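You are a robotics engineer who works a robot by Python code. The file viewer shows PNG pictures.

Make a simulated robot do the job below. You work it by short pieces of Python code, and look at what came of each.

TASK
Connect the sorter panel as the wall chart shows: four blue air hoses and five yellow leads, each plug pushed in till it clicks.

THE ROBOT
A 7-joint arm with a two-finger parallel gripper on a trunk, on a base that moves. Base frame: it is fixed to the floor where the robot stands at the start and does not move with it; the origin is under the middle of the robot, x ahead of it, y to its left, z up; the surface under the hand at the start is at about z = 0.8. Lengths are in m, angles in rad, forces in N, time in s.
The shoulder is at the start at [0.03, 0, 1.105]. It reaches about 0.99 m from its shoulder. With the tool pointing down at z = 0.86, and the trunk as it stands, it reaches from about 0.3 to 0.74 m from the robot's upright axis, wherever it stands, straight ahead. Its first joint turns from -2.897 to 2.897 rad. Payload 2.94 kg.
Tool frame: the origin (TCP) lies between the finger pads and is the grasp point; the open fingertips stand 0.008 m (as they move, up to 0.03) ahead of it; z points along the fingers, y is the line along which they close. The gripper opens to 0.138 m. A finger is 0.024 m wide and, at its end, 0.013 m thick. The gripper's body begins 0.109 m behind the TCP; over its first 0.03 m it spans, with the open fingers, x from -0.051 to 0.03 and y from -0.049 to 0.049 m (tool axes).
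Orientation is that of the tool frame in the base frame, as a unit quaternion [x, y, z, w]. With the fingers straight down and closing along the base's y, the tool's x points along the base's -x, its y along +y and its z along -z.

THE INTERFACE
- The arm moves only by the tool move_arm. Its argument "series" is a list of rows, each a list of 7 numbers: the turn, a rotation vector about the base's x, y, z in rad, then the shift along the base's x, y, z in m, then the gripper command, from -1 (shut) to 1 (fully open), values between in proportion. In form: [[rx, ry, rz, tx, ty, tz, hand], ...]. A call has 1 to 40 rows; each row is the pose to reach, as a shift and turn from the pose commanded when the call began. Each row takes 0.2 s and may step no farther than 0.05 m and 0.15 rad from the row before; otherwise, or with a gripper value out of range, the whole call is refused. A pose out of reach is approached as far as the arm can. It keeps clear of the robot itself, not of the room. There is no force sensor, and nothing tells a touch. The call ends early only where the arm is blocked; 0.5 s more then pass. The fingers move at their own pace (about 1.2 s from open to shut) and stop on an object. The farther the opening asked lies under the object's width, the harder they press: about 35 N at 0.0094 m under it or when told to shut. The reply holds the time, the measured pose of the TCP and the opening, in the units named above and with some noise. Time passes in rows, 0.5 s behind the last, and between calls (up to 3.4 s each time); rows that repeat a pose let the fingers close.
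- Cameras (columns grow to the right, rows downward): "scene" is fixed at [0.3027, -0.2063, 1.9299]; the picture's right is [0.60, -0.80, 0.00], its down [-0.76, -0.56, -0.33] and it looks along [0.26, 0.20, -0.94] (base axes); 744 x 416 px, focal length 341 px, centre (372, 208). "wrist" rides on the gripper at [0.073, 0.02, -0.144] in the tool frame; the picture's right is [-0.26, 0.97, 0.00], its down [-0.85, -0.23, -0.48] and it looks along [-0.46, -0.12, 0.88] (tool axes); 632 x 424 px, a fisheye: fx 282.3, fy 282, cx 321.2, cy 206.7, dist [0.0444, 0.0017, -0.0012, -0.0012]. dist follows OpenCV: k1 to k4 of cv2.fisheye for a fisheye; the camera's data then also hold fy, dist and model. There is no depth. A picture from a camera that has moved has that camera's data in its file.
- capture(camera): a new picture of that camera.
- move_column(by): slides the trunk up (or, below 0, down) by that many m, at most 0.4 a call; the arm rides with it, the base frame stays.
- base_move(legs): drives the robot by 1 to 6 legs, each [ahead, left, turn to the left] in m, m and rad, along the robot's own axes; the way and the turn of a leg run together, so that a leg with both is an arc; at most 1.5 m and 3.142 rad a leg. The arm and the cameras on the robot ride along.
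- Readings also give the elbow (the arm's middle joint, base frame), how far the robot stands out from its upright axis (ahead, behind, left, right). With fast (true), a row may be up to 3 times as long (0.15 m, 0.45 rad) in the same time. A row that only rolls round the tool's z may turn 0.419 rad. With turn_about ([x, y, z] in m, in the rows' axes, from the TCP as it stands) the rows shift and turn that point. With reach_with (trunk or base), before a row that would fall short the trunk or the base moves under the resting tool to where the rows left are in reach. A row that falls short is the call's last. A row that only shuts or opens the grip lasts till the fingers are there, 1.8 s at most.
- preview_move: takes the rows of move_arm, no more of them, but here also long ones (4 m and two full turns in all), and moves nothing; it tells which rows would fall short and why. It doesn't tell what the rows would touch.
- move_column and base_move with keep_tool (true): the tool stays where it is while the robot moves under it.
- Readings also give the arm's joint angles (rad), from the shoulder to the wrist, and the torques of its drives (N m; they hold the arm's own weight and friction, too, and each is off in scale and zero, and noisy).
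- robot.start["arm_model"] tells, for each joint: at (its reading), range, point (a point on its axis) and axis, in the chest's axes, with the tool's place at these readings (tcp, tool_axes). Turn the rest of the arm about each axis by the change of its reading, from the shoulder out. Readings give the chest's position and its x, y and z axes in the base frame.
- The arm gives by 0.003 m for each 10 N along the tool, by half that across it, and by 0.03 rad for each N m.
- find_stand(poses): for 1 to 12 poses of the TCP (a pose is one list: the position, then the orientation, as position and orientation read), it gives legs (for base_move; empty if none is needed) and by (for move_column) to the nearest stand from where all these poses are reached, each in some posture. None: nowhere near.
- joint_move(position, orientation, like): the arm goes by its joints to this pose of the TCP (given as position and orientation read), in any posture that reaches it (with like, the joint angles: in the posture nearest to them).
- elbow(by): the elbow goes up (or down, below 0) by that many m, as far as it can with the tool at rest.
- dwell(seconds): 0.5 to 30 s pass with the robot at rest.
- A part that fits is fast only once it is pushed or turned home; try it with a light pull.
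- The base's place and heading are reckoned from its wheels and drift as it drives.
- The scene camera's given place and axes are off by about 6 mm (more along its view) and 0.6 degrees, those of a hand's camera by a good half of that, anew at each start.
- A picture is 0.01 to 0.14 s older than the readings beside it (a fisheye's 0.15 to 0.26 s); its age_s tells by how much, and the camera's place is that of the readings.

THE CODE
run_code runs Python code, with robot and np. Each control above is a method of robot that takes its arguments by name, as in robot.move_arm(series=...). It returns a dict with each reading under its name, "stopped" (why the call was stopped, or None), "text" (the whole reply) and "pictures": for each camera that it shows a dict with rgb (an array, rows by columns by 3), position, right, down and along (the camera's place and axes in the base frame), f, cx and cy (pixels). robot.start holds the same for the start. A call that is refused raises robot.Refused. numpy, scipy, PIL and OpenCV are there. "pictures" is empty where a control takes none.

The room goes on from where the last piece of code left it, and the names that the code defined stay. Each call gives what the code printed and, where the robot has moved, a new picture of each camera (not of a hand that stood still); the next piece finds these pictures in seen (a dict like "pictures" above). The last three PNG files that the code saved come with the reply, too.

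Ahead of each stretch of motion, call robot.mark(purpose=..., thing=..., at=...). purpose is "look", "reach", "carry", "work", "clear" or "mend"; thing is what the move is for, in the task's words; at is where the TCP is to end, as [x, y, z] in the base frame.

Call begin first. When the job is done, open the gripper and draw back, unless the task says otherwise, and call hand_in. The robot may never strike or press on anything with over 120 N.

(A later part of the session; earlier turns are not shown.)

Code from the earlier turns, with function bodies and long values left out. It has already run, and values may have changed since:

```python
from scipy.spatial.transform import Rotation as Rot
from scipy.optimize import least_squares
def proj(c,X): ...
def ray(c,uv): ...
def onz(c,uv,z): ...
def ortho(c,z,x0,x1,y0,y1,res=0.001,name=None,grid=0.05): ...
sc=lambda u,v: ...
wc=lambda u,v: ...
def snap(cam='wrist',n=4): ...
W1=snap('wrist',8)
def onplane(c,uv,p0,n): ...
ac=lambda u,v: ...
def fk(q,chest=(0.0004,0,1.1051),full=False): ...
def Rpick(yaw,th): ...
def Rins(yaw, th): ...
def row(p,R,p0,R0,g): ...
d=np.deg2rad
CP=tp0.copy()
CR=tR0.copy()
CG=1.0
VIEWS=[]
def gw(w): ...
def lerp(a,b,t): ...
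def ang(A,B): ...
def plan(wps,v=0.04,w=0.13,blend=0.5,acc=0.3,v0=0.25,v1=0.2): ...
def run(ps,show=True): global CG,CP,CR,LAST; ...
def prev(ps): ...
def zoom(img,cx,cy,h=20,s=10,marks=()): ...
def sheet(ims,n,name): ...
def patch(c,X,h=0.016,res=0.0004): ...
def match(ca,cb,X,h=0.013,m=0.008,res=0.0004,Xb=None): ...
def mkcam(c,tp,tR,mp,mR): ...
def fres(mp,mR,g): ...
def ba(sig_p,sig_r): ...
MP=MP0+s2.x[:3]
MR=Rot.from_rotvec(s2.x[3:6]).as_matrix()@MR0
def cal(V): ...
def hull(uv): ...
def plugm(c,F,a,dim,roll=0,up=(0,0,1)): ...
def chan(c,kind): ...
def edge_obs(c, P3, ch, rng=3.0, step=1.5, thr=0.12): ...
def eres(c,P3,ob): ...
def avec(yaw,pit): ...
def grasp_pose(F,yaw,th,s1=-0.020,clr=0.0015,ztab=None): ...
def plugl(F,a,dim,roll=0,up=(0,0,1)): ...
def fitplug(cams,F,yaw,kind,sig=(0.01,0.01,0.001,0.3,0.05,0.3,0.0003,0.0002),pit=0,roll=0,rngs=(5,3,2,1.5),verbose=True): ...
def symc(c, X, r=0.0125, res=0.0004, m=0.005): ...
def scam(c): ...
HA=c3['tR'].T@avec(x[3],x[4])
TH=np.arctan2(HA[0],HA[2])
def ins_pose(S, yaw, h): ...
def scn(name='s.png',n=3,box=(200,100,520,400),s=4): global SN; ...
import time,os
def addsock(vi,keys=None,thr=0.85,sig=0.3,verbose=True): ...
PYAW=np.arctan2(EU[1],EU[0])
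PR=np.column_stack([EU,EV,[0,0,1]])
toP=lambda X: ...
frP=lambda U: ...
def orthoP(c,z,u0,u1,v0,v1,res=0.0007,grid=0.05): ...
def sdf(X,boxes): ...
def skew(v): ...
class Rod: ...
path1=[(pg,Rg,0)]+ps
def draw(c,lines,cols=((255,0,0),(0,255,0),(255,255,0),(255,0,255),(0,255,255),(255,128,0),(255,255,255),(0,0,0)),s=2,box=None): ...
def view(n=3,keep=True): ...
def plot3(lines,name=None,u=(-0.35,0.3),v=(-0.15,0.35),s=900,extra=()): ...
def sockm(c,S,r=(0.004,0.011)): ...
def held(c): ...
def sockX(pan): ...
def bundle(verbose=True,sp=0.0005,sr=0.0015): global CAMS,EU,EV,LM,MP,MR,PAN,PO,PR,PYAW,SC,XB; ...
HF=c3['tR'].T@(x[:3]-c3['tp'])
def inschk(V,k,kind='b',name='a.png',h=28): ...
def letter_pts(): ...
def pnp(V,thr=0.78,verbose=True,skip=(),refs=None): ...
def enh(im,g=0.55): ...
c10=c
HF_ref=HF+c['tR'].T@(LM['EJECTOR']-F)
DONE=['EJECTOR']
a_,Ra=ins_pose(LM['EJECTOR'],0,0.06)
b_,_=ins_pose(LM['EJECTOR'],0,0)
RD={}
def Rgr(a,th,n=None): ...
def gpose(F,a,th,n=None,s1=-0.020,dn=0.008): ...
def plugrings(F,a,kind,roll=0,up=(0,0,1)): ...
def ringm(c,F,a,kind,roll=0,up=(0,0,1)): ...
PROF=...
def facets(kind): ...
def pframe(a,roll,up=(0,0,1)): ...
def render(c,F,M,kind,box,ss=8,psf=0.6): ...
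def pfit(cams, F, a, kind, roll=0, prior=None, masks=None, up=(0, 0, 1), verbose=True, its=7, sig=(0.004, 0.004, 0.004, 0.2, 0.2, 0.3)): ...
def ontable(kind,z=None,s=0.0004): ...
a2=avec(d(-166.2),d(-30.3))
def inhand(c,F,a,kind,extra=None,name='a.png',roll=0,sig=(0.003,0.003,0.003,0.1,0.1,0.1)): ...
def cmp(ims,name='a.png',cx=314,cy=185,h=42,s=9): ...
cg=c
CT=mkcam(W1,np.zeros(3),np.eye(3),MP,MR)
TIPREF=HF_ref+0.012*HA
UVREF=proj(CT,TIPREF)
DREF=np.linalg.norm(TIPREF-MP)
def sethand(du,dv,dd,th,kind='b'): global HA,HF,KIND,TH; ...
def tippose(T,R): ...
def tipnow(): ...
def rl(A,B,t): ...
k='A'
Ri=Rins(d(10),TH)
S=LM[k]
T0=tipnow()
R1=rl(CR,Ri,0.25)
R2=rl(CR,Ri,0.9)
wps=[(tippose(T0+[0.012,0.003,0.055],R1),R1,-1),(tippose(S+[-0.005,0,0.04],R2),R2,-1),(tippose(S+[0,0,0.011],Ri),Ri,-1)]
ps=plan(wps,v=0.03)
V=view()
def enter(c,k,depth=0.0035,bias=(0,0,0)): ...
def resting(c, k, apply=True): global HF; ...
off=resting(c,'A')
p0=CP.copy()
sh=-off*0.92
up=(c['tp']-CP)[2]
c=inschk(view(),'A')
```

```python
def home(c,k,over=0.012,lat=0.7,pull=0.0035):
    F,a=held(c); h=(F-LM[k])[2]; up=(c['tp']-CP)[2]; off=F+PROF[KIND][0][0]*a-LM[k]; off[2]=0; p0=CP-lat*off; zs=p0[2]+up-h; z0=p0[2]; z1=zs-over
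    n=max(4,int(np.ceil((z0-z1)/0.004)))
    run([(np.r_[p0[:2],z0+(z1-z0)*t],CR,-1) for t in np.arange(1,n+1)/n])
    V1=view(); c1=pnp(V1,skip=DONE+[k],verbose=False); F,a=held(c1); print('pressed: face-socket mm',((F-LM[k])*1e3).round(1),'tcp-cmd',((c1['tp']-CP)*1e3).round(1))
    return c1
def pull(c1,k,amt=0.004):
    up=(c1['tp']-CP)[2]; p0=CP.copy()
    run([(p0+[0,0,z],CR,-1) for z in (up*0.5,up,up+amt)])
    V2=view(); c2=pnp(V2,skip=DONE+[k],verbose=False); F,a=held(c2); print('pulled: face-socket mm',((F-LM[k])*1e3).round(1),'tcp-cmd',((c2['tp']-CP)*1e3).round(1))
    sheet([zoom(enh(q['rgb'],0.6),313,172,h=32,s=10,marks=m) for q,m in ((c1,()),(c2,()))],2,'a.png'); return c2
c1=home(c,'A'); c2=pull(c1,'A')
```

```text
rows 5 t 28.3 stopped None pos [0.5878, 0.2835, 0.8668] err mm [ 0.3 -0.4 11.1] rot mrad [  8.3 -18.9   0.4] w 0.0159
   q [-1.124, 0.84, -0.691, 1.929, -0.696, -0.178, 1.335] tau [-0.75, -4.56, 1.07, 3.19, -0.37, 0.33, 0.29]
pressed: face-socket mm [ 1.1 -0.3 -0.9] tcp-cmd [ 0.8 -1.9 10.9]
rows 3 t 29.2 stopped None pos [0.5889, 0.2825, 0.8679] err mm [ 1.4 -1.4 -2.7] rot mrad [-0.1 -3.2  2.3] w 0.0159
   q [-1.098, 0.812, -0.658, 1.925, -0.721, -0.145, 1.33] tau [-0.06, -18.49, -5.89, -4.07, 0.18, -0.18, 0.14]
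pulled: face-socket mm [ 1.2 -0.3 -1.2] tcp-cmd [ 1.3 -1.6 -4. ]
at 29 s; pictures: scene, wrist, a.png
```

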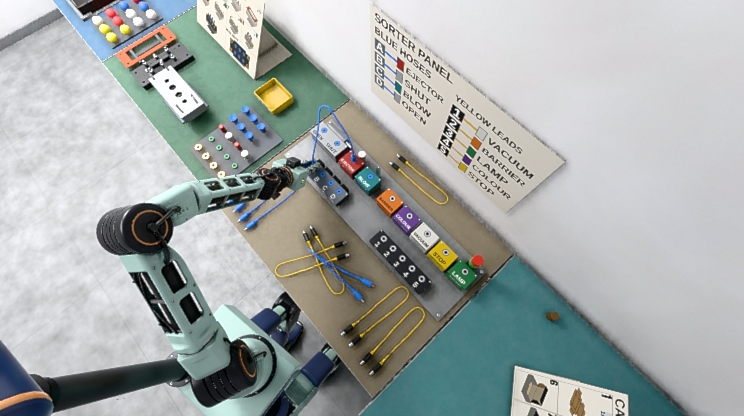

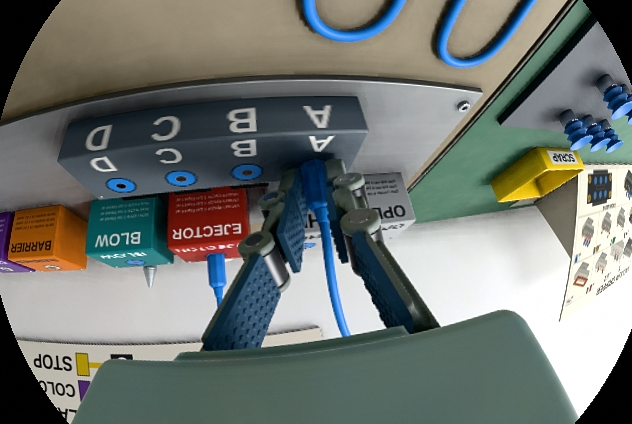

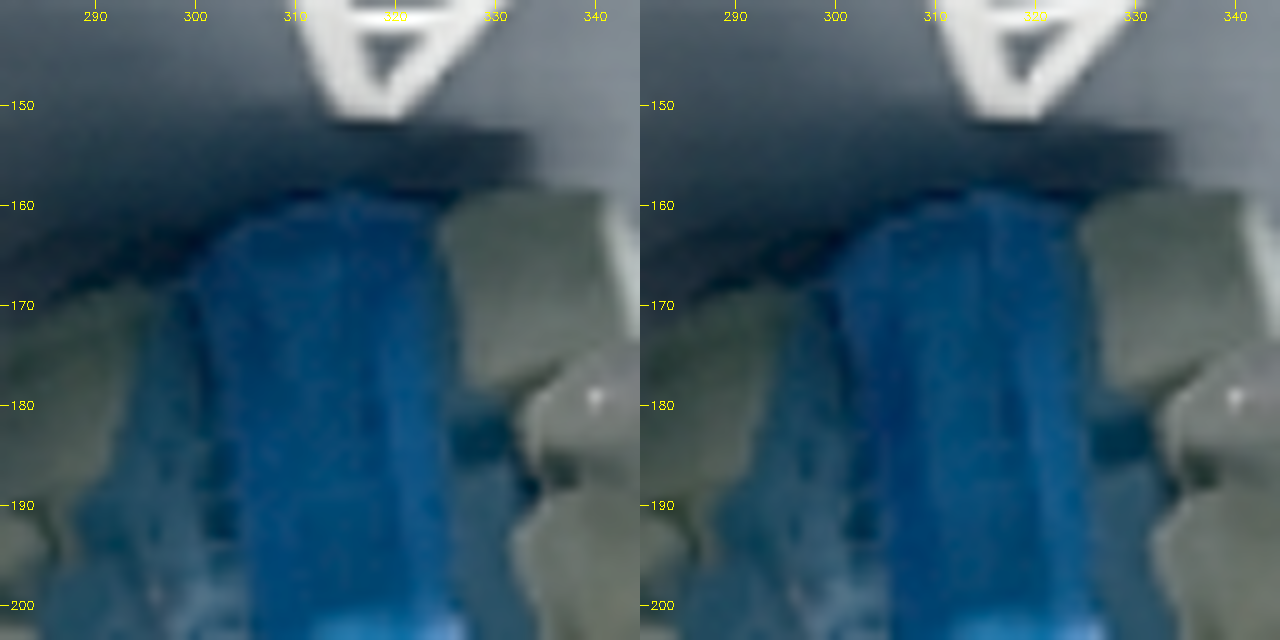

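```python
DONE.append('A'); F,a=held(c2); HFtrue=HF+c2['tR'].T@(LM['A']-F); print(HFtrue,len(VIEWS))
def solve(V,ob,sp=0.0015,sr=0.003):
    c=cal(V); mk=lambda x:mkcam(V,c['tp']+x[:3],Rot.from_rotvec(x[3:]).as_matrix()@c['tR'],MP,MR)
    Xs=np.array([o[0] for o in ob]); us=np.array([o[1] for o in ob]); ss=np.array([o[2] for o in ob])[:,None]
    s=least_squares(lambda x:np.r_[((proj(mk(x),Xs)-us)/ss).ravel(),x[:3]/sp,x[3:]/sr],np.zeros(6),loss='soft_l1',x_scale=1e-3)
    return mk(s.x),s
for vi in range(13,len(VIEWS)):
    V=VIEWS[vi]; c=pnp(V,verbose=False); ob=c['ob']; so=[o for o in ob if abs(toP(o[0])[0]%0.11)<0.002 or abs(toP(o[0])[0]%0.11)>0.108]; lo=[o for o in ob if not any(o is q for q in so)]
    for nm,o in (('all',ob),('sock',so),('let',lo)):
        cc,s=solve(V,o); print(vi,nm,len(o),((cc['tp']+cc['tR']@(HFtrue+0.012*HA)-LM['A'])*1e3).round(1),'corr',(s.x*1e3).round(1),'tcp-cmd',((cc['tp']-V['cp'])*1e3).round(1),'res',(s.fun[:-6]*0.15).round(1))
    print('   read',((V['tp']-V['cp'])*1e3).round(1),'cam',((cal(V)['tp']-V['cp'])*1e3).round(1))
```

```text
[ 0.0069 -0.0001  0.0353] 18
13 all 8 [-1.1 -0.4 12.3] corr [-0.9 -0.9  3.8  3.3  5.1 -2.3] tcp-cmd [-1.4 -1.2  1.2] res [-0.  -0.   0.1 -0.   0.1 -0.1 -0.  -0.1  0.1  0.2 -0.2  0.1  0.   0.1 -0.1  0. ]
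13 sock 4 [-1.  -0.3 12.1] corr [-1.  -0.8  3.5  1.  -0.1 -3.9] tcp-cmd [-1.5 -1.1  0.9] res [-0.   0.   0.   0.   0.  -0.  -0.1 -0. ]
13 let 4 [-1.2 -0.4 12.5] corr [-1.2 -0.9  3.9  2.4 -0.1 -2.3] tcp-cmd [-1.7 -1.2  1.3] res [ 0.1  0.1 -0.2 -0.   0.1  0.  -0.  -0. ]
   read [ 0.4 -0.8 -1.6] cam [-0.5 -0.3 -2.6]
14 all 7 [2.2 0.4 1.2] corr [ 1.1 -0.7  1.  -0.6  1.9  1.4] tcp-cmd [-0.5 -1.5  5.5] res [ 0.1 -0.1  0.1 -0.1 -0.   0.  -0.   0.1 -0.2 -0.   0.   0.1 -0.1  0. ]
14 sock 3 [2.  0.5 1.2] corr [ 0.9 -0.6  1.  -1.6  0.1  0.9] tcp-cmd [-0.7 -1.3  5.5] res [-0.   0.   0.  -0.  -0.   0.1]
14 let 4 [2.2 0.3 1.3] corr [ 1.1 -0.8  1.  -0.8  0.   0.7] tcp-cmd [-0.5 -1.5  5.6] res [ 0.   0.  -0.1 -0.1  0.1  0.  -0.   0. ]
   read [-0.2 -1.5  6.8] cam [-1.6 -0.7  4.5]
15 all 7 [-0.2  0.1 -0.6] corr [-0.6 -1.   2.3  1.1  3.4 -0.5] tcp-cmd [ 0.2 -1.5  3.2] res [ 0.1 -0.1  0.1 -0.1 -0.  -0.  -0.   0.1 -0.1  0.   0.   0.1 -0.1  0. ]
15 sock 3 [-0.3  0.2 -0.7] corr [-0.9 -0.8  2.2 -0.5  0.1 -0.7] tcp-cmd [-0.  -1.3  3.1] res [ 0.  0.  0. -0. -0.  0.]
15 let 4 [-0.1  0.1 -0.5] corr [-0.7 -1.   2.4  0.5  0.  -0.9] tcp-cmd [ 0.1 -1.6  3.3] res [ 0.   0.  -0.1 -0.   0.1  0.  -0.  -0. ]
   read [ 1.9 -3.2  2.3] cam [ 0.9 -0.5  0.8]
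16 all 7 [  0.2   0.1 -11.7] corr [ 0.7  0.3  1.1 -0.   1.8  0.1] tcp-cmd [ 0.8 -1.9 10.9] res [ 0.1 -0.1  0.2 -0.1 -0.   0.  -0.   0.1 -0.1  0.   0.1  0.  -0.1  0. ]
16 sock 3 [ -0.2   0.3 -11.6] corr [ 0.3  0.6  1.2 -1.   0.1  0.2] tcp-cmd [ 0.4 -1.5 11. ] res [-0.  0.  0. -0. -0.  0.]
16 let 4 [  0.2   0.  -11.6] corr [ 0.6  0.3  1.1 -0.4  0.  -0.2] tcp-cmd [ 0.8 -1.9 11. ] res [ 0.   0.  -0.1 -0.   0.2  0.  -0.1  0. ]
   read [ 0.3 -0.4 11.1] cam [ 0.2 -2.2  9.8]
17 all 7 [  0.1   0.  -12. ] corr [ 0.1 -0.6  0.7  2.2 -0.5 -2.2] tcp-cmd [ 1.4 -1.7 -4. ] res [ 0.2  0.   0.1 -0.  -0.   0.  -0.   0.2 -0.1 -0.1  0.1  0.  -0.1 -0.1]
17 sock 3 [ -0.4   0.3 -11.8] corr [-0.3 -0.3  0.9  1.4 -0.3 -1.4] tcp-cmd [ 0.9 -1.4 -3.8] res [ 0.   0.1  0.   0.  -0.  -0. ]
17 let 4 [  0.1  -0.  -12. ] corr [ 0.1 -0.7  0.7  2.4 -0.4 -2.7] tcp-cmd [ 1.4 -1.7 -4. ] res [ 0.   0.2 -0.1 -0.2  0.1  0.  -0.1 -0. ]
   read [ 1.4 -1.4 -2.7] cam [ 1.3 -1.  -4.6]
at 29 s; pictures: none, as the robot has not moved
```

```python
def dpoly(P,L):
    A=L[:-1];B=L[1:]; e=B-A; t=np.clip(((P[:,None]-A)*e).sum(2)/(e**2).sum(1),0,1); D=P[:,None]-(A+t[...,None]*e); dd=np.linalg.norm(D,axis=2); j=dd.argmin(1); i=np.arange(len(P))
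    return dd[i,j]*np.sign(D[i,j,0]*e[j,1]-D[i,j,1]*e[j,0])
def fitcurve(P0,views,ends,seg,sm=0.004):
    # P0: first guess of nodes; ends: {index: point}
    def f(x):
        P=x.reshape(-1,3); r=[(np.linalg.norm(np.diff(P,axis=0),axis=1)-seg)/0.0015,np.diff(P,3,axis=0).ravel()/sm,np.diff(P,2,axis=0).ravel()/0.01]
        for i,(p,s) in ends.items(): r.append((P[i]-p)/s)
        for c,pts in views: r.append(dpoly(np.array(pts,float),proj(c,P))/0.7)
        return np.concatenate(r)
    s=least_squares(f,P0.ravel(),x_scale=0.01,max_nfev=60); print('cost',round(s.cost,1),'len',np.linalg.norm(np.diff(s.x.reshape(-1,3),axis=0),axis=1).sum()); return s.x.reshape(-1,3)
s9=lambda L:[(270+(u+.5)/9-.5,105+(v+.5)/9-.5) for u,v in L]; w2=lambda L:[((u+.5)/2-.5,(v+.5)/2-.5) for u,v in L]
E=LM['EJECTOR']; F2t=cg['tp']+cg['tR']@HFtrue; print(F2t)
rd=RD[0.65e-3]; P0=rd.P[:-1].copy()
C10=fitcurve(P0,[(c10,w2([(650,450),(665,500),(690,540),(720,558),(830,558),(900,525),(970,475),(1025,420),(1047,360),(1040,310),(1012,230),(990,130),(965,20)])),
 (SC,s9([(745,420),(735,360),(705,295),(655,235),(590,180),(530,148),(490,160),(468,210),(458,300),(447,370),(425,470),(350,665)]))],
 {0:(E+[0,0,0.03],0.0005),1:(E+[0,0,0.051],0.003),20:(F2t-0.03*a2,0.001),19:(F2t-0.051*a2,0.002)},0.0212)
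s8=lambda L:[(260+(u+.5)/8-.5,120+(v+.5)/8-.5) for u,v in L]
c4=CAMS[4]; F4=c4['tp']+c4['tR']@HF_ref; a4=c4['tR']@HA
f4,aa4,_=pfit([c4],onz(c4,[398.5,78],0.81),avec(d(165),d(-30)),'b',prior=ontable('b',s=0.002))
rd=Rod(1,EI=0.7e-3,mu=0.05).drive(path1,HF_ref,HA,settle=40)
C4=fitcurve(rd.P[:-1].copy(),[(c4,w2([(648,440),(660,500),(685,560),(720,597),(745,610),(804,530),(802,450),(803,350),(803,260)])),
 (SC,s8([(520,400),(545,345),(600,275),(660,220),(705,180),(712,158),(690,152),(640,190),(570,265),(510,335),(480,368)]))],
 {0:(F4-0.03*a4,0.0005),1:(F4-0.051*a4,0.003),20:(f4-0.03*aa4,0.002),19:(f4-0.051*aa4,0.003)},0.0212)
full=lambda C,F,f,aa:np.vstack([F,C,f,f+0.012*aa])
L10=full(C10,E,F2t,a2); L4=full(C4,F4,f4,aa4)
sheet([plot3([L10,RD[0.65e-3].line(),RD[1e-3].line()]),plot3([L4,rd.line()])],2,'a.png')
```

```text
[0.523  0.2606 0.8133]
cost 15.5 len 0.42456204273284753
F [0.5238 0.2829 0.8089] tip [0.5142 0.2854 0.8021] yaw 165.3 pit -34.6 roll -6.3 sd [0.19 0.15 0.44] [0.8 0.4 0.6] res 3.8
cost 16.3 len 0.4307482872253739
at 29 s; pictures: a.png
```

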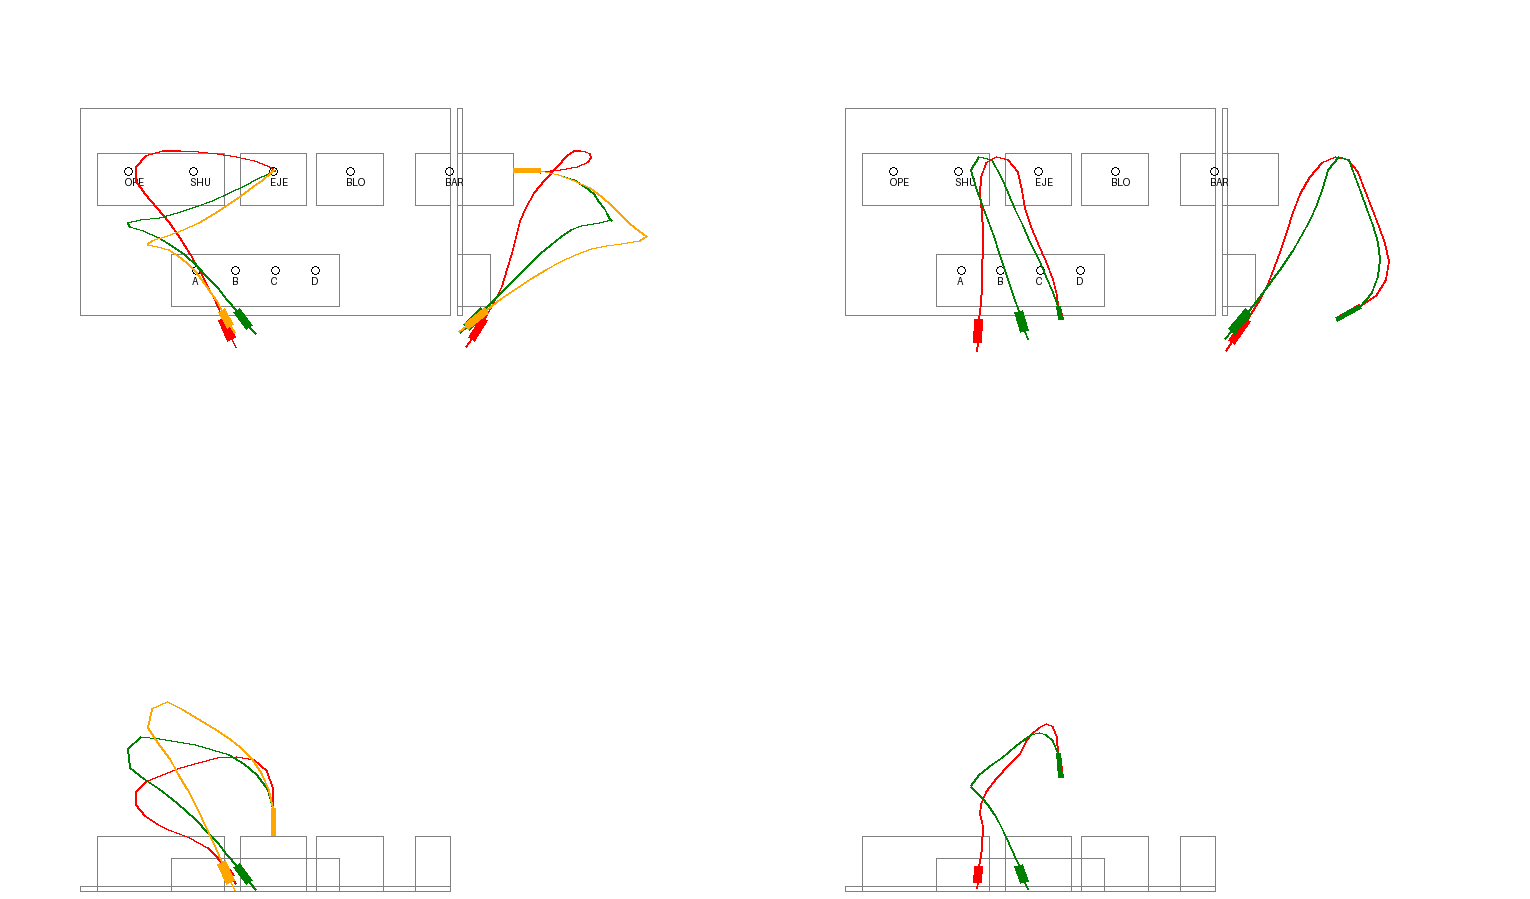

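```python
class Rod2(Rod):
    def __init__(s,side,EI=5e-4,ty=0.0,neck=30,k2=10,**kw):
        super().__init__(side,EI=EI,**kw); s.kj=np.full(s.n,s.k); s.kj[[0,-1]]*=neck; s.ty=ty; s.k2=k2*s.k; s.tp=np.zeros((s.n,3)); s.caps=np.zeros((0,2,3)); s.capr=np.zeros(0)
    def dist(s,X):
        dd,n=sdf(X,s.boxes)
        if len(s.caps):
            A=s.caps[:,0]; e=s.caps[:,1]-A; t=np.clip(((X[:,None]-A)*e).sum(2)/(e**2).sum(1),0,1); D=X[:,None]-(A+t[...,None]*e); L=np.linalg.norm(D,axis=2); d2=L-s.capr; j=d2.argmin(1); i=np.arange(len(X))
            b=d2[i,j]<dd; dd=np.where(b,d2[i,j],dd); n=np.where(b[:,None],D[i,j]/np.maximum(L[i,j],1e-9)[:,None],n)
        return dd,n
    def step(s,p0,R0,it=5,drag=0.02):
        s.p0=p0; s.R0=R0; X=s.fk(); Xp=X.copy() if s.X is None else s.X; kc=60.
        if not hasattr(s,'fn'): s.fn=np.zeros(len(X))
        for _ in range(it):
            th=Rot.from_matrix(s.Q.transpose(0,2,1)@s.rel).as_rotvec(); e=th-s.tp; ke=np.minimum(s.k2,s.ty/np.maximum(abs(e),1e-9))
            tau=-np.einsum('ijk,ik->ij',s.R,s.kj[:,None]*th*[s.tw,1,1]+ke*e)
            dd,n=s.dist(X); pen=s.r-dd; act=pen>0; fn=kc*np.maximum(pen,0); dx=X-Xp; dt=dx-n*(dx*n).sum(1)[:,None]
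            kt=s.mu*s.fn/np.sqrt((dt**2).sum(1)+4e-9)
            F=n*fn[:,None]-kt[:,None]*dt-drag*dx; F[:,2]-=9.81*s.m
            nn=n[:,:,None]*n[:,None,:]; Kp=kc*act[:,None,None]*nn+kt[:,None,None]*(np.eye(3)-nn)+drag*np.eye(3)
            J=(-skew(X[:,None]-s.P[None,:-1])*s.mask[:,:,None,None]).transpose(0,2,1,3).reshape(len(X),3,-1)
            Jf=J.reshape(-1,3*s.n); H=Jf.T@(Kp@J).reshape(-1,3*s.n); Kj=np.einsum('ijk,ik,ilk->ijl',s.R,1.3*s.kj[:,None]*[s.tw,1,1]+ke,s.R)
            i=np.arange(s.n); H=H.reshape(s.n,3,s.n,3); H[i,:,i,:]+=Kj; H=H.reshape(3*s.n,-1)
            dl=np.linalg.solve(H,tau.ravel()+Jf.T@F.ravel()); mv=np.abs(Jf@dl).max(); dl*=min(1,0.005/max(mv,1e-9))
            s.rel=s.rel@Rot.from_rotvec(np.einsum('ikj,ik->ij',s.R,dl.reshape(-1,3))).as_matrix(); X=s.fk()
        th=Rot.from_matrix(s.Q.transpose(0,2,1)@s.rel).as_rotvec(); y=s.ty/s.k2; s.tp=th-np.clip(th-s.tp,-y,y)
        dd,n=s.dist(X); s.fn=0.5*s.fn+0.5*np.minimum(kc*np.maximum(s.r-dd,0),0.3); s.X=X
path1b=[path1[-1],(a_,Ra,0),(b_,Ra,0)]
def trial(**kw):
    rd=Rod2(1,**kw).drive(path1,HF_ref,np.array([0.6415,0,0.7671]),settle=30); A=rd.line(); rd.drive(path1b,HF_ref,np.array([0.6415,0,0.7671]),settle=40); B=rd.line()
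    return np.sqrt(((A-L4)**2).sum(1).mean()),np.sqrt(((B-L10)**2).sum(1).mean()),A,B
rng=np.random.default_rng(0); RES=[]; t0=time.time()
while time.time()-t0<100:
    kw=dict(EI=10**rng.uniform(-4,-3),ty=rng.choice([0,10**rng.uniform(-3.7,-2.3)]),mp=rng.uniform(0.003,0.012),mu=10**rng.uniform(-1.5,-0.3),tw=rng.choice([1,0.7,2]))
    RES.append((kw,)+trial(**kw))
RES.sort(key=lambda r:r[1]+r[2]); print(len(RES))
for r in RES[:10]: print({k:round(float(v),5) for k,v in r[0].items()},round(r[1],4),round(r[2],4))
sheet([plot3([L10]+[r[4] for r in RES[:3]]),plot3([L4]+[r[3] for r in RES[:3]])],2,'a.png')
```

```text
69
{'EI': 0.00036, 'ty': 0.0, 'mp': 0.00431, 'mu': 0.09723, 'tw': 2.0} 0.0272 0.0246
{'EI': 0.00047, 'ty': 0.00038, 'mp': 0.00629, 'mu': 0.04232, 'tw': 2.0} 0.0167 0.0352
{'EI': 0.00039, 'ty': 0.00119, 'mp': 0.00804, 'mu': 0.07016, 'tw': 2.0} 0.0418 0.0124
{'EI': 0.0005, 'ty': 0.0, 'mp': 0.00814, 'mu': 0.04098, 'tw': 2.0} 0.0147 0.0414
{'EI': 0.00037, 'ty': 0.00056, 'mp': 0.00604, 'mu': 0.09331, 'tw': 0.7} 0.043 0.0181
{'EI': 0.0005, 'ty': 0.00418, 'mp': 0.01078, 'mu': 0.03727, 'tw': 1.0} 0.0356 0.0258
{'EI': 0.00051, 'ty': 0.00088, 'mp': 0.01011, 'mu': 0.04086, 'tw': 0.7} 0.0349 0.0269
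{'EI': 0.00085, 'ty': 0.00452, 'mp': 0.01077, 'mu': 0.47581, 'tw': 1.0} 0.0365 0.0263
{'EI': 0.00043, 'ty': 0.0, 'mp': 0.00906, 'mu': 0.07614, 'tw': 1.0} 0.0291 0.0351
{'EI': 0.00049, 'ty': 0.0007, 'mp': 0.00949, 'mu': 0.13503, 'tw': 1.0} 0.0318 0.0332
at 29 s; pictures: a.png
```

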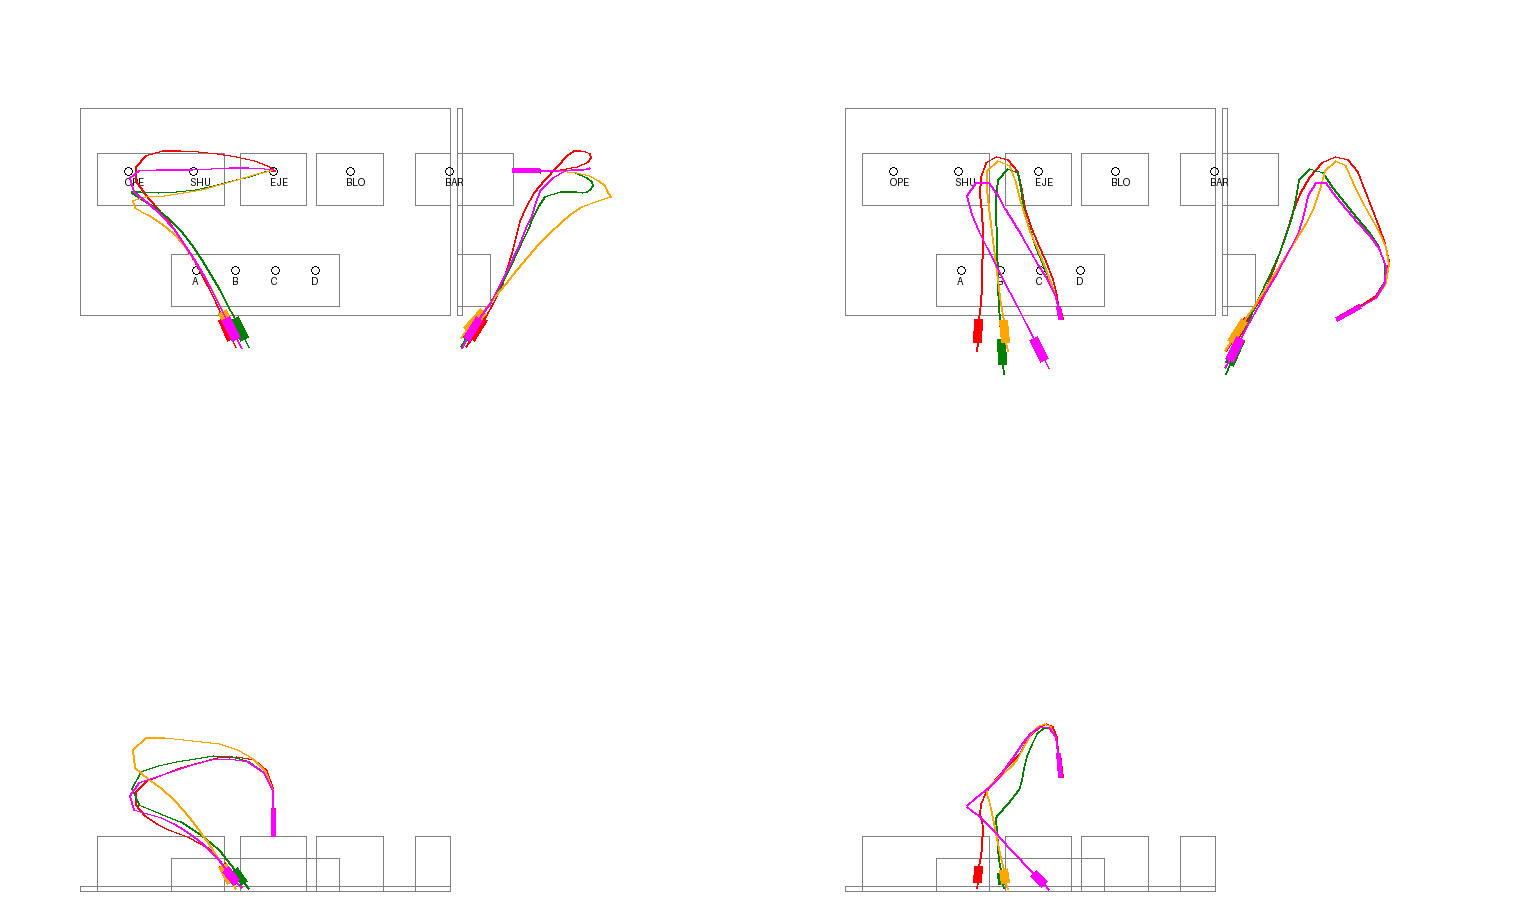

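```python
t0=time.time()
while time.time()-t0<70:
    RES.sort(key=lambda r:r[1]+r[2]); b=RES[rng.integers(0,3)][0]
    kw=dict(EI=b['EI']*np.exp(rng.normal()*0.15),ty=max(b['ty'],1e-4)*np.exp(rng.normal()*0.5),mp=b['mp']*np.exp(rng.normal()*0.25),mu=b['mu']*np.exp(rng.normal()*0.4),tw=b['tw']*np.exp(rng.normal()*0.3))
    RES.append((kw,)+trial(**kw))
RES.sort(key=lambda r:r[1]+r[2])
for r in RES[:5]: print({k:round(float(v),5) for k,v in r[0].items()},round(r[1],4),round(r[2],4))
ENS=[RES[0][0],dict(EI=0.00039,ty=0.0012,mp=0.008,mu=0.07,tw=2.0),dict(EI=0.00045,ty=0.0004,mp=0.005,mu=0.2,tw=1.5)]
def arch(k1,k2,h=None):
    A=LM[k1];B=LM[k2]; L=np.linalg.norm(A-B); t=np.linspace(0,1,13); H=np.sqrt(max(0.21**2-(L/2)**2,0.005))*0.97
    w=(1-np.cos(np.pi*t))/2; w=0.6*w+0.4*(t*t*(3-2*t)); P_=A+(B-A)*w[:,None]+np.c_[0*t,0*t,0.03+H*np.sin(np.pi*t)**0.8]
    return np.vstack([A,P_,B])
def capsof(arches):
    C=[];R=[]
    for a in arches:
        for i in range(len(a)-1): C.append([a[i],a[i+1]]); R.append(0.0085 if i in(0,len(a)-2) else 0.004)
    return np.array(C).reshape(-1,2,3),np.array(R)
def simcarry(F,yaw,th,side,wpf,arches,ens=None):
    global CP,CR,CG,HF,HA,TH,KIND
    sv=(CP,CR,CG,HF,HA,TH); out=[]
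    try:
        CP,CR=gpose(F,avec(yaw,0),th,dn=0.0065); CG=-1; TH=th; HA=np.array([np.sin(th),0,np.cos(th)]); HF=CR.T@(np.asarray(F)-CP)
        ps=[(CP,CR,-1)]+plan(wpf())
        for kw in (ens or ENS):
            rd=Rod2(side,**kw); rd.caps,rd.capr=capsof(arches); rd.drive(ps,HF,HA,settle=40); out.append(rd.line()); print('  free',toP(rd.free()[0]).round(3),(rd.free()[1]@PR).round(2))
    finally: CP,CR,CG,HF,HA,TH=sv
    return out
def wp(U,t,Ri,R0=None,b=0.5):
    R=rl(CR if R0 is None else R0,Ri,t); return (tippose(frP(U),R),R,-1,b)
def wend(k,Ri,hs=(0.035,-0.012)): return [(tippose(LM[k]+[0,0,h],Ri),Ri,-1) for h in hs]
AR=[arch('A','EJECTOR')]
b2R=np.array([0.2975,0.3319,0.808]); b2L=np.array([0.3045,0.3707,0.808]); print(toP(b2R),toP(b2L))
def fa():
    Ri=Rins(PYAW-d(32),TH); return [wp([-0.3,0.13,0.88],0.1,Ri),wp([-0.05,0.2,0.93],0.7,Ri),wp([0.06,0.175,0.91],1,Ri)]+wend('SHUT',Ri)
def fb():
    Ri=Rins(PYAW+d(15),TH); return [wp([-0.3,0.11,0.88],0.15,Ri),wp([-0.16,0.088,0.92],0.95,Ri)]+wend('B',Ri)
ims=[plot3(simcarry(b2R,d(169.5),d(45),1,fa,AR),extra=AR),plot3(simcarry(b2R,d(169.5),d(45),1,fb,AR),extra=AR),plot3(simcarry(b2L,d(169.5),d(45),-1,fb,AR),extra=AR),plot3(simcarry(b2L,d(169.5),d(45),-1,fa,AR),extra=AR)]
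sheet(ims[:2],2,'a.png'); sheet(ims[2:],2,'b.png')
```

```text
{'EI': 0.00038, 'ty': 0.00017, 'mp': 0.00124, 'mu': 0.09194, 'tw': 3.12696} 0.0171 0.0147
{'EI': 0.0004, 'ty': 7e-05, 'mp': 0.00524, 'mu': 0.03741, 'tw': 2.77166} 0.012 0.0285
{'EI': 0.00036, 'ty': 0.00018, 'mp': 0.00327, 'mu': 0.03434, 'tw': 3.38369} 0.0189 0.0225
{'EI': 0.00037, 'ty': 0.00021, 'mp': 0.00275, 'mu': 0.04772, 'tw': 2.14256} 0.0188 0.0228
{'EI': 0.00038, 'ty': 0.00015, 'mp': 0.00515, 'mu': 0.04752, 'tw': 3.18338} 0.0172 0.0249
[-0.3119  0.1208  0.808 ] [-0.3122  0.1603  0.808 ]
  free [0.063 0.168 0.812] [-0.05  0.78 -0.62]
  free [-0.015  0.267  0.809] [-0.04  0.98 -0.22]
  free [-0.049  0.181  0.809] [-0.43  0.54 -0.72]
  free [-0.111  0.129  0.807] [-0.89 -0.4  -0.2 ]
  free [-0.089  0.121  0.807] [-0.82 -0.36 -0.44]
  free [-0.11   0.117  0.806] [-0.81 -0.5  -0.32]
  free [-0.096  0.072  0.807] [-0.79  0.46 -0.4 ]
  free [-0.084  0.07   0.816] [-0.93  0.06 -0.37]
  free [-0.086  0.071  0.807] [-0.78  0.43 -0.45]
  free [-0.085  0.094  0.82 ] [-0.94  0.14 -0.31]
  free [-0.079  0.112  0.81 ] [-0.8   0.38 -0.46]
  free [-0.082  0.104  0.815] [-0.89  0.22 -0.4 ]
at 29 s; pictures: a.png, b.png
```

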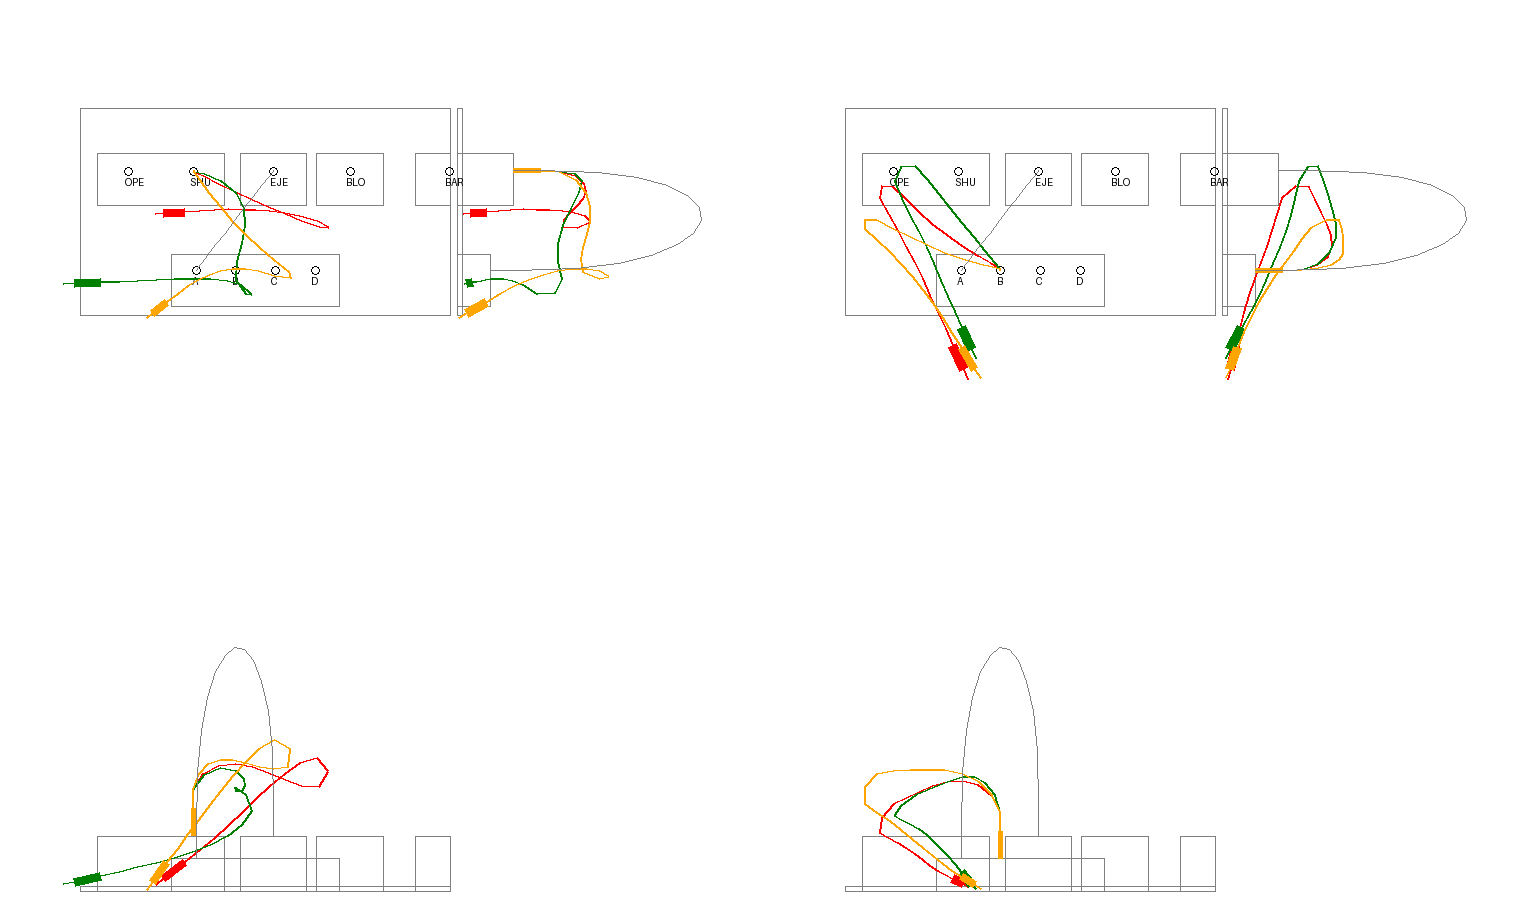

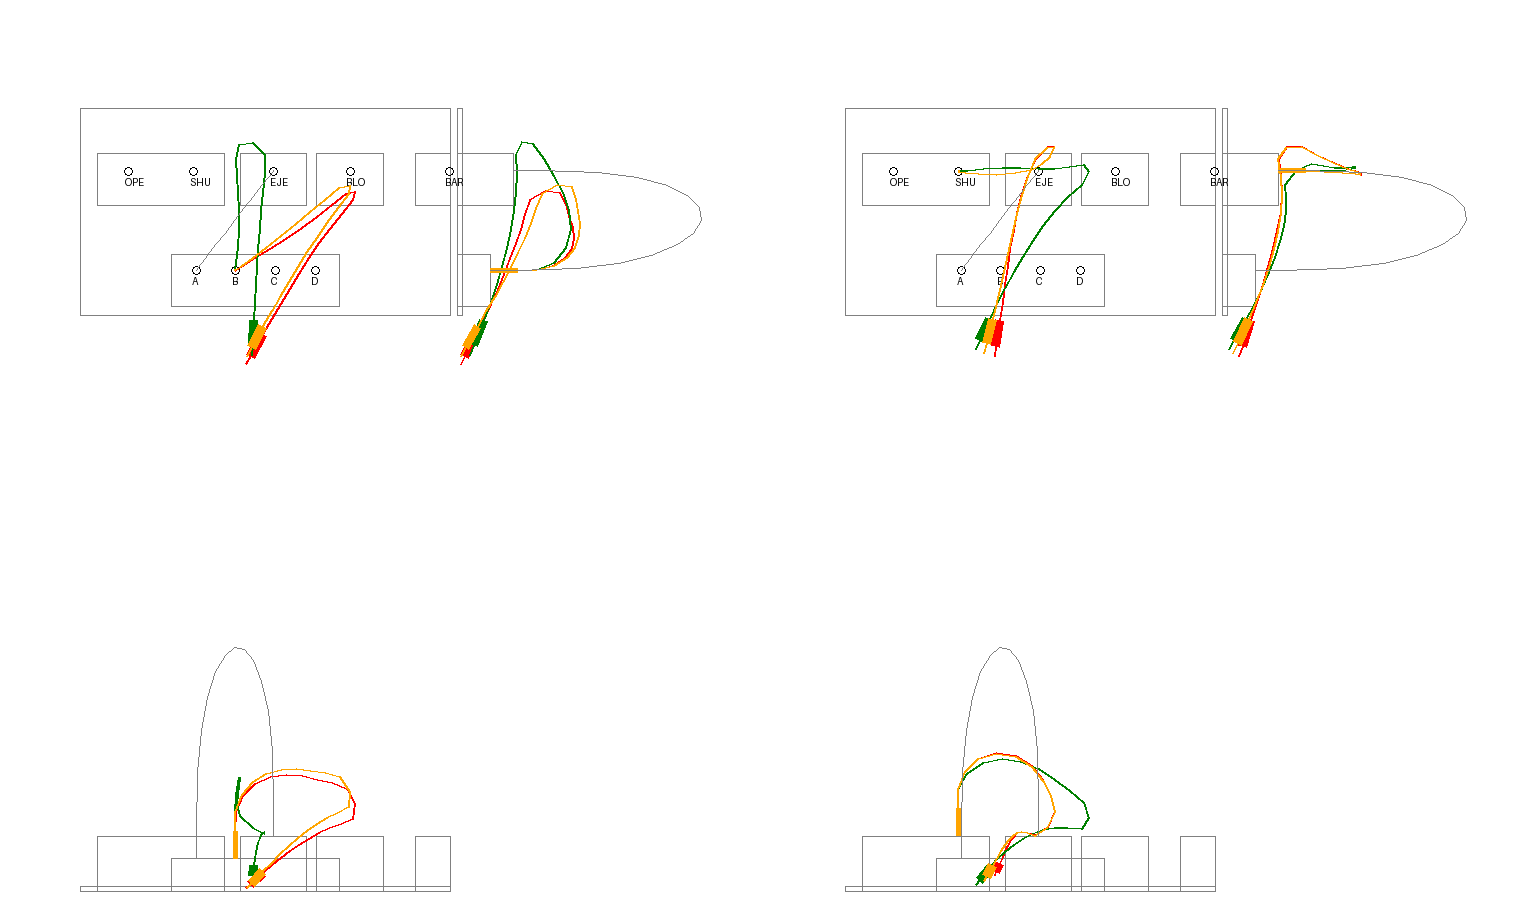

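```python
def release(c,k,w=0.027):
    up=(c['tp']-CP)[2]; p0=CP+[0,0,up]; R0=CR.copy()
    robot.mark(purpose='clear',thing='plug in socket '+k,at=(p0-0.05*R0[:,2]).tolist())
    return [(p0,R0,gw(w)),(p0,R0,gw(w))]
def chain(first,wps,**kw):
    global CP,CR,CG
    sv=(CP,CR,CG); CP,CR,CG=first[-1]
    try: ps=plan(wps,**kw)
    finally: CP,CR,CG=sv
    return ps
def leave(c,k,w=0.027,back=0.035):
    # let go and start drawing back; the next reach goes on from here
    rel=release(c,k,w); run(rel,show=False); return CP-back*CR[:,2]
pg,Rg=gpose(b2R,avec(d(169.5),0),d(45),s1=-0.021,dn=0.007); pre=pg+[0,0,0.045]
pb=leave(c2,'A',back=0.07); go=gw(0.028)
robot.mark(purpose='reach',thing='second blue air hose plug',at=pg.tolist())
ps=plan([(pb,CR,go),(pre+[0.01,0,0.06],rl(CR,Rg,0.9),go),(pre,Rg,go)]); print(len(ps),prev(ps))
r=run(ps); V=view(); c=cal(V); print(c['tp']-CP)
F,a,ro=pfit([c],b2R,avec(d(169.5),0),'b',prior=ontable('b'))
sheet([zoom(c['rgb'],*proj(c,F-0.015*a),h=45,s=8,marks=ringm(c,F,a,'b',ro))],1,'a.png')
```

```text
16 every row is in reach
rows 16 t 33.8 stopped None pos [0.3289, 0.3246, 0.8738] err mm [-0.9 -1.3 -1. ] rot mrad [ 1.4 -0.3 -1.6] w 0.0276
   q [-0.244, 0.962, 0.443, 1.485, 0.182, 1.333, 0.707] tau [0.59, -19.25, 2.55, -3.29, 0.77, 1.06, 0.17]
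[ 0.0009 -0.0003 -0.0017]
F [0.2996 0.3331 0.8081] tip [0.2878 0.3352 0.8073] yaw 169.9 pit -3.5 roll -0.8 sd [0.18 0.08 0.33] [0.5 0.2 0.7] res 4.4
at 34 s; pictures: scene, wrist, a.png
```

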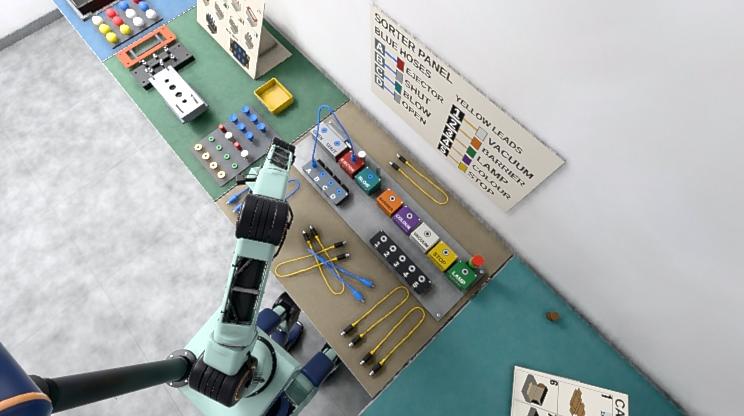

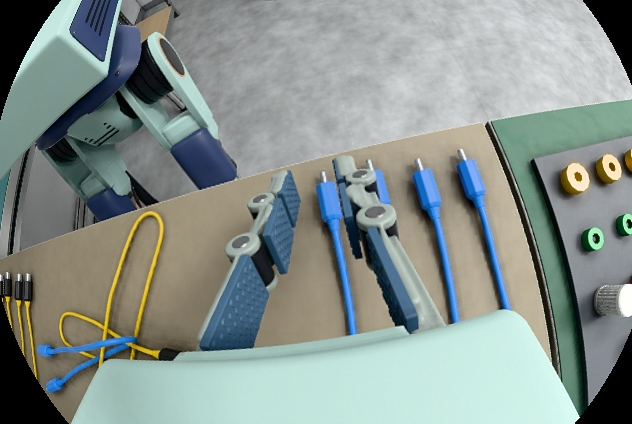

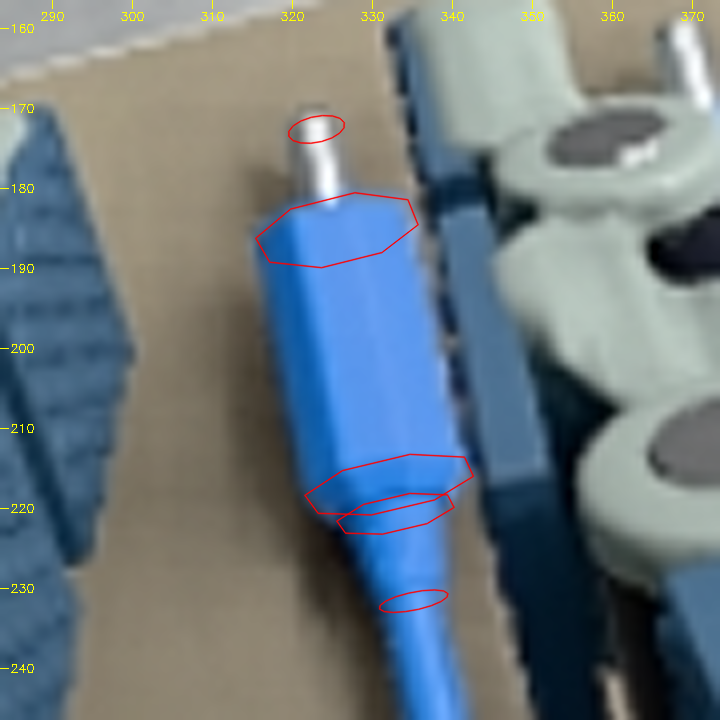

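```python
PL={}
for nm,F0,yaw in (('b2L',b2L,169.5),('b1R',[0.3205,0.4075,0.808],169.5),('b1L',[0.327,0.446,0.808],169.5)):
    x=fitplug([CAMS[0],CAMS[1],CAMS[2]],F0,d(yaw),'b',sig=(0.01,0.01,0.001,0.3,0.001,0.1,0.0005,0.0003),verbose=False)
    f_,a_,_=pfit([CAMS[0],CAMS[1],CAMS[2]],x[:3],avec(x[3],0),'b',prior=lambda F,M:[(F[2]-0.808)/0.0002,M[2,0]/0.003]); PL[nm]=(f_,a_,'b')
def plugpnp(V,keys):
    c=cal(V); ob=[]
    for k in keys:
        F,a,kind=PL[k]; x=fitplug([c],F,np.arctan2(a[1],a[0]),kind,pit=np.arcsin(a[2]),sig=(0.005,0.005,0.0001,0.01,0.001,0.05,0.0001,0.0001),verbose=False)
        f_,a_,_=pfit([c],x[:3],a,kind,sig=(0.004,0.004,0.0001,0.01,0.01,0.1),verbose=False,its=5); ob.append((F-0.012*a,proj(c,f_-0.012*a_),0.2))
    cc,s=solve(V,ob,0.001,0.002); print('plug pnp',(s.x*1e3).round(1),'res',(s.fun[:-6]*0.2).round(1),'tcp-cmd',((cc['tp']-V['cp'])*1e3).round(1)); return cc
cpre=plugpnp(V,['b2L','b1R','b1L'][1:])
def grip(pg,Rg,err,via,w=None):
    pgc=pg-err; g=CG if w is None else gw(w)
    ps=plan([(pgc+via,Rg,g),(pgc,Rg,g)],v=0.025); ps+=[(pgc,Rg,g),(pgc,Rg,-1.0)]
    run(ps); return view()
pg,Rg=gpose(b2R,avec(d(169.7),0),d(45),s1=-0.021,dn=0.007)
V=grip(pg,Rg,np.array([-0.001,-0.0013,-0.0005]),[0,0,0.02]); c=plugpnp(V,['b2L','b1R','b1L'])
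print('F in tool',c['tR'].T@(b2R-c['tp']))
REFV={'r40a':VIEWS[3]['rgb'],'r40b':VIEWS[12]['rgb']}
cmp([VIEWS[3]['rgb'],V['rgb']],s=11)
```

```text
F [0.3046 0.371  0.8079] tip [0.2928 0.3732 0.808 ] yaw 169.8 pit 0.1 roll -0.9 sd [0.08 0.11 0.13] [0.2 0.2 0.5] res 4.7
F [0.3206 0.4091 0.8079] tip [0.3088 0.4113 0.8079] yaw 169.4 pit 0.1 roll -1.6 sd [0.08 0.11 0.13] [0.2 0.2 0.5] res 4.8
F [0.3281 0.4485 0.8079] tip [0.3163 0.4507 0.8079] yaw 169.2 pit 0.0 roll -2.7 sd [0.09 0.14 0.14] [0.2 0.3 0.7] res 5.2
plug pnp [-0.7 -0.4  0.9  0.2  0.1 -0.4] res [-0.3 -0.1  0.2  0.1] tcp-cmd [ 0.2 -0.7 -0.8]
rows 7 t 35.8 stopped None pos [0.3314, 0.3273, 0.8297] err mm [ 0.6 -0.  -0.6] rot mrad [ 1.4 -0.3 -5.1] w 0.0161
   q [-0.264, 1.049, 0.422, 1.452, 0.166, 1.281, 0.682] tau [0.89, -18.89, 2.64, -2.89, 0.8, 1.11, 0.16]
plug pnp [-0.3  0.3  0.5  0.5 -0.1  0.8] res [ 0.   0.1 -0.  -0.   0.  -0.1] tcp-cmd [ 1.1 -1.   0.8]
F in tool [ 0.0083 -0.0008  0.0409]
at 36 s; pictures: scene, wrist, a.png
```

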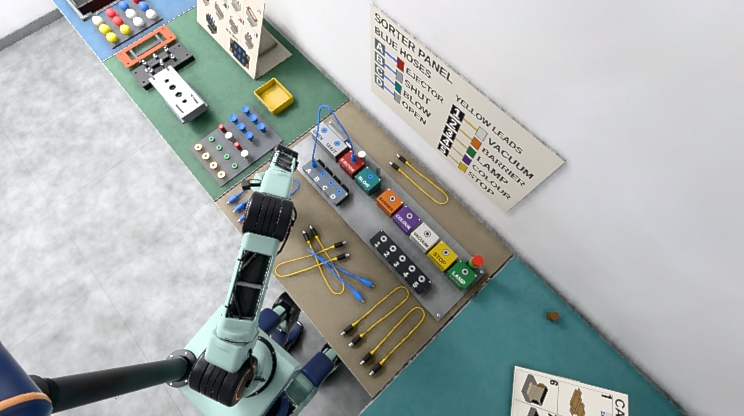

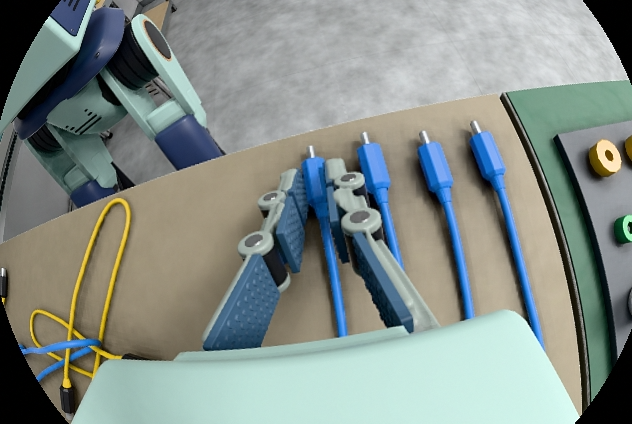

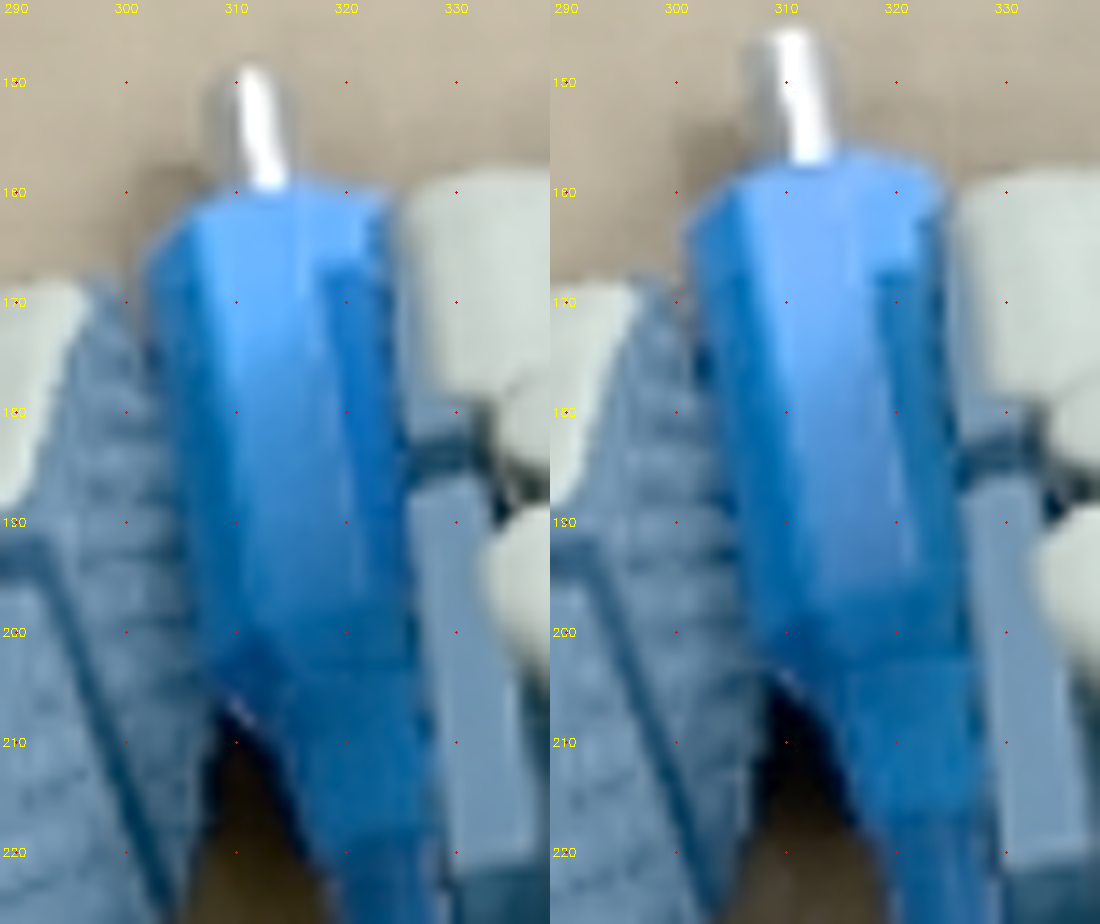

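```python
HF=np.array([0.0083,0,0.0409]); TH=d(45); HA=np.array([np.sin(TH),0,np.cos(TH)]); KIND='b'
print(proj(CT,HF+0.012*HA)-UVREF,np.linalg.norm(HF+0.012*HA-MP)-DREF)
def carry(wps,k,Ri,h=0.006,v=0.035,dry=False):
    top=tippose(LM[k]+[0,0,0.022],Ri); end=tippose(LM[k]+[0,0,h],Ri)
    ps=plan(wps+[(tippose(LM[k]+[0,0,0.04],Ri),Ri,-1,0.45),(top,Ri,-1)],v=v,v1=0.3)
    ps+=[(top+(end-top)*t,Ri,-1) for t in (0.5,0.8,1.0)]
    print(len(ps),prev(ps))
    if dry: return ps
    robot.mark(purpose='carry',thing=('blue air hose' if KIND=='b' else 'yellow lead')+' plug to socket '+k,at=end.tolist())
    run(ps); return view()
Ri=Rins(PYAW+d(12),TH)
V=carry([wp([-0.31,0.122,0.87],0.1,Ri),wp([-0.11,0.115,0.90],0.85,Ri)],'B',Ri); c=inschk(V,'B'); scn(box=(270,95,390,215),s=8)
```

```text
[-0.8825 -3.9228] -0.0002205860184495978
20 every row is in reach
rows 20 t 40.4 stopped None pos [0.5738, 0.2416, 0.8874] err mm [-1.1  0.1 -0.6] rot mrad [-5.5 -0.6 -0. ] w 0.0156
   q [-1.452, 1.045, -1.108, 2.056, -0.974, -0.344, 1.955] tau [1.04, -13.92, -9.75, -2.1, 0.47, 0.57, 0.11]
pnp ['C', 'D', "'A", "'B", "'C", "'D"] [-2.2 -0.2  1.8 -0.1  0.4  0.9] rms 0.57 sd [0.26 0.13 0.17]
tip-socket mm [-1.1 -1.   5.6] axis [ 0.001 -0.004 -1.   ] tcp-cmd [-1.1 -0.8 -0.4]
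at 40 s; pictures: scene, wrist, a.png, s.png
```

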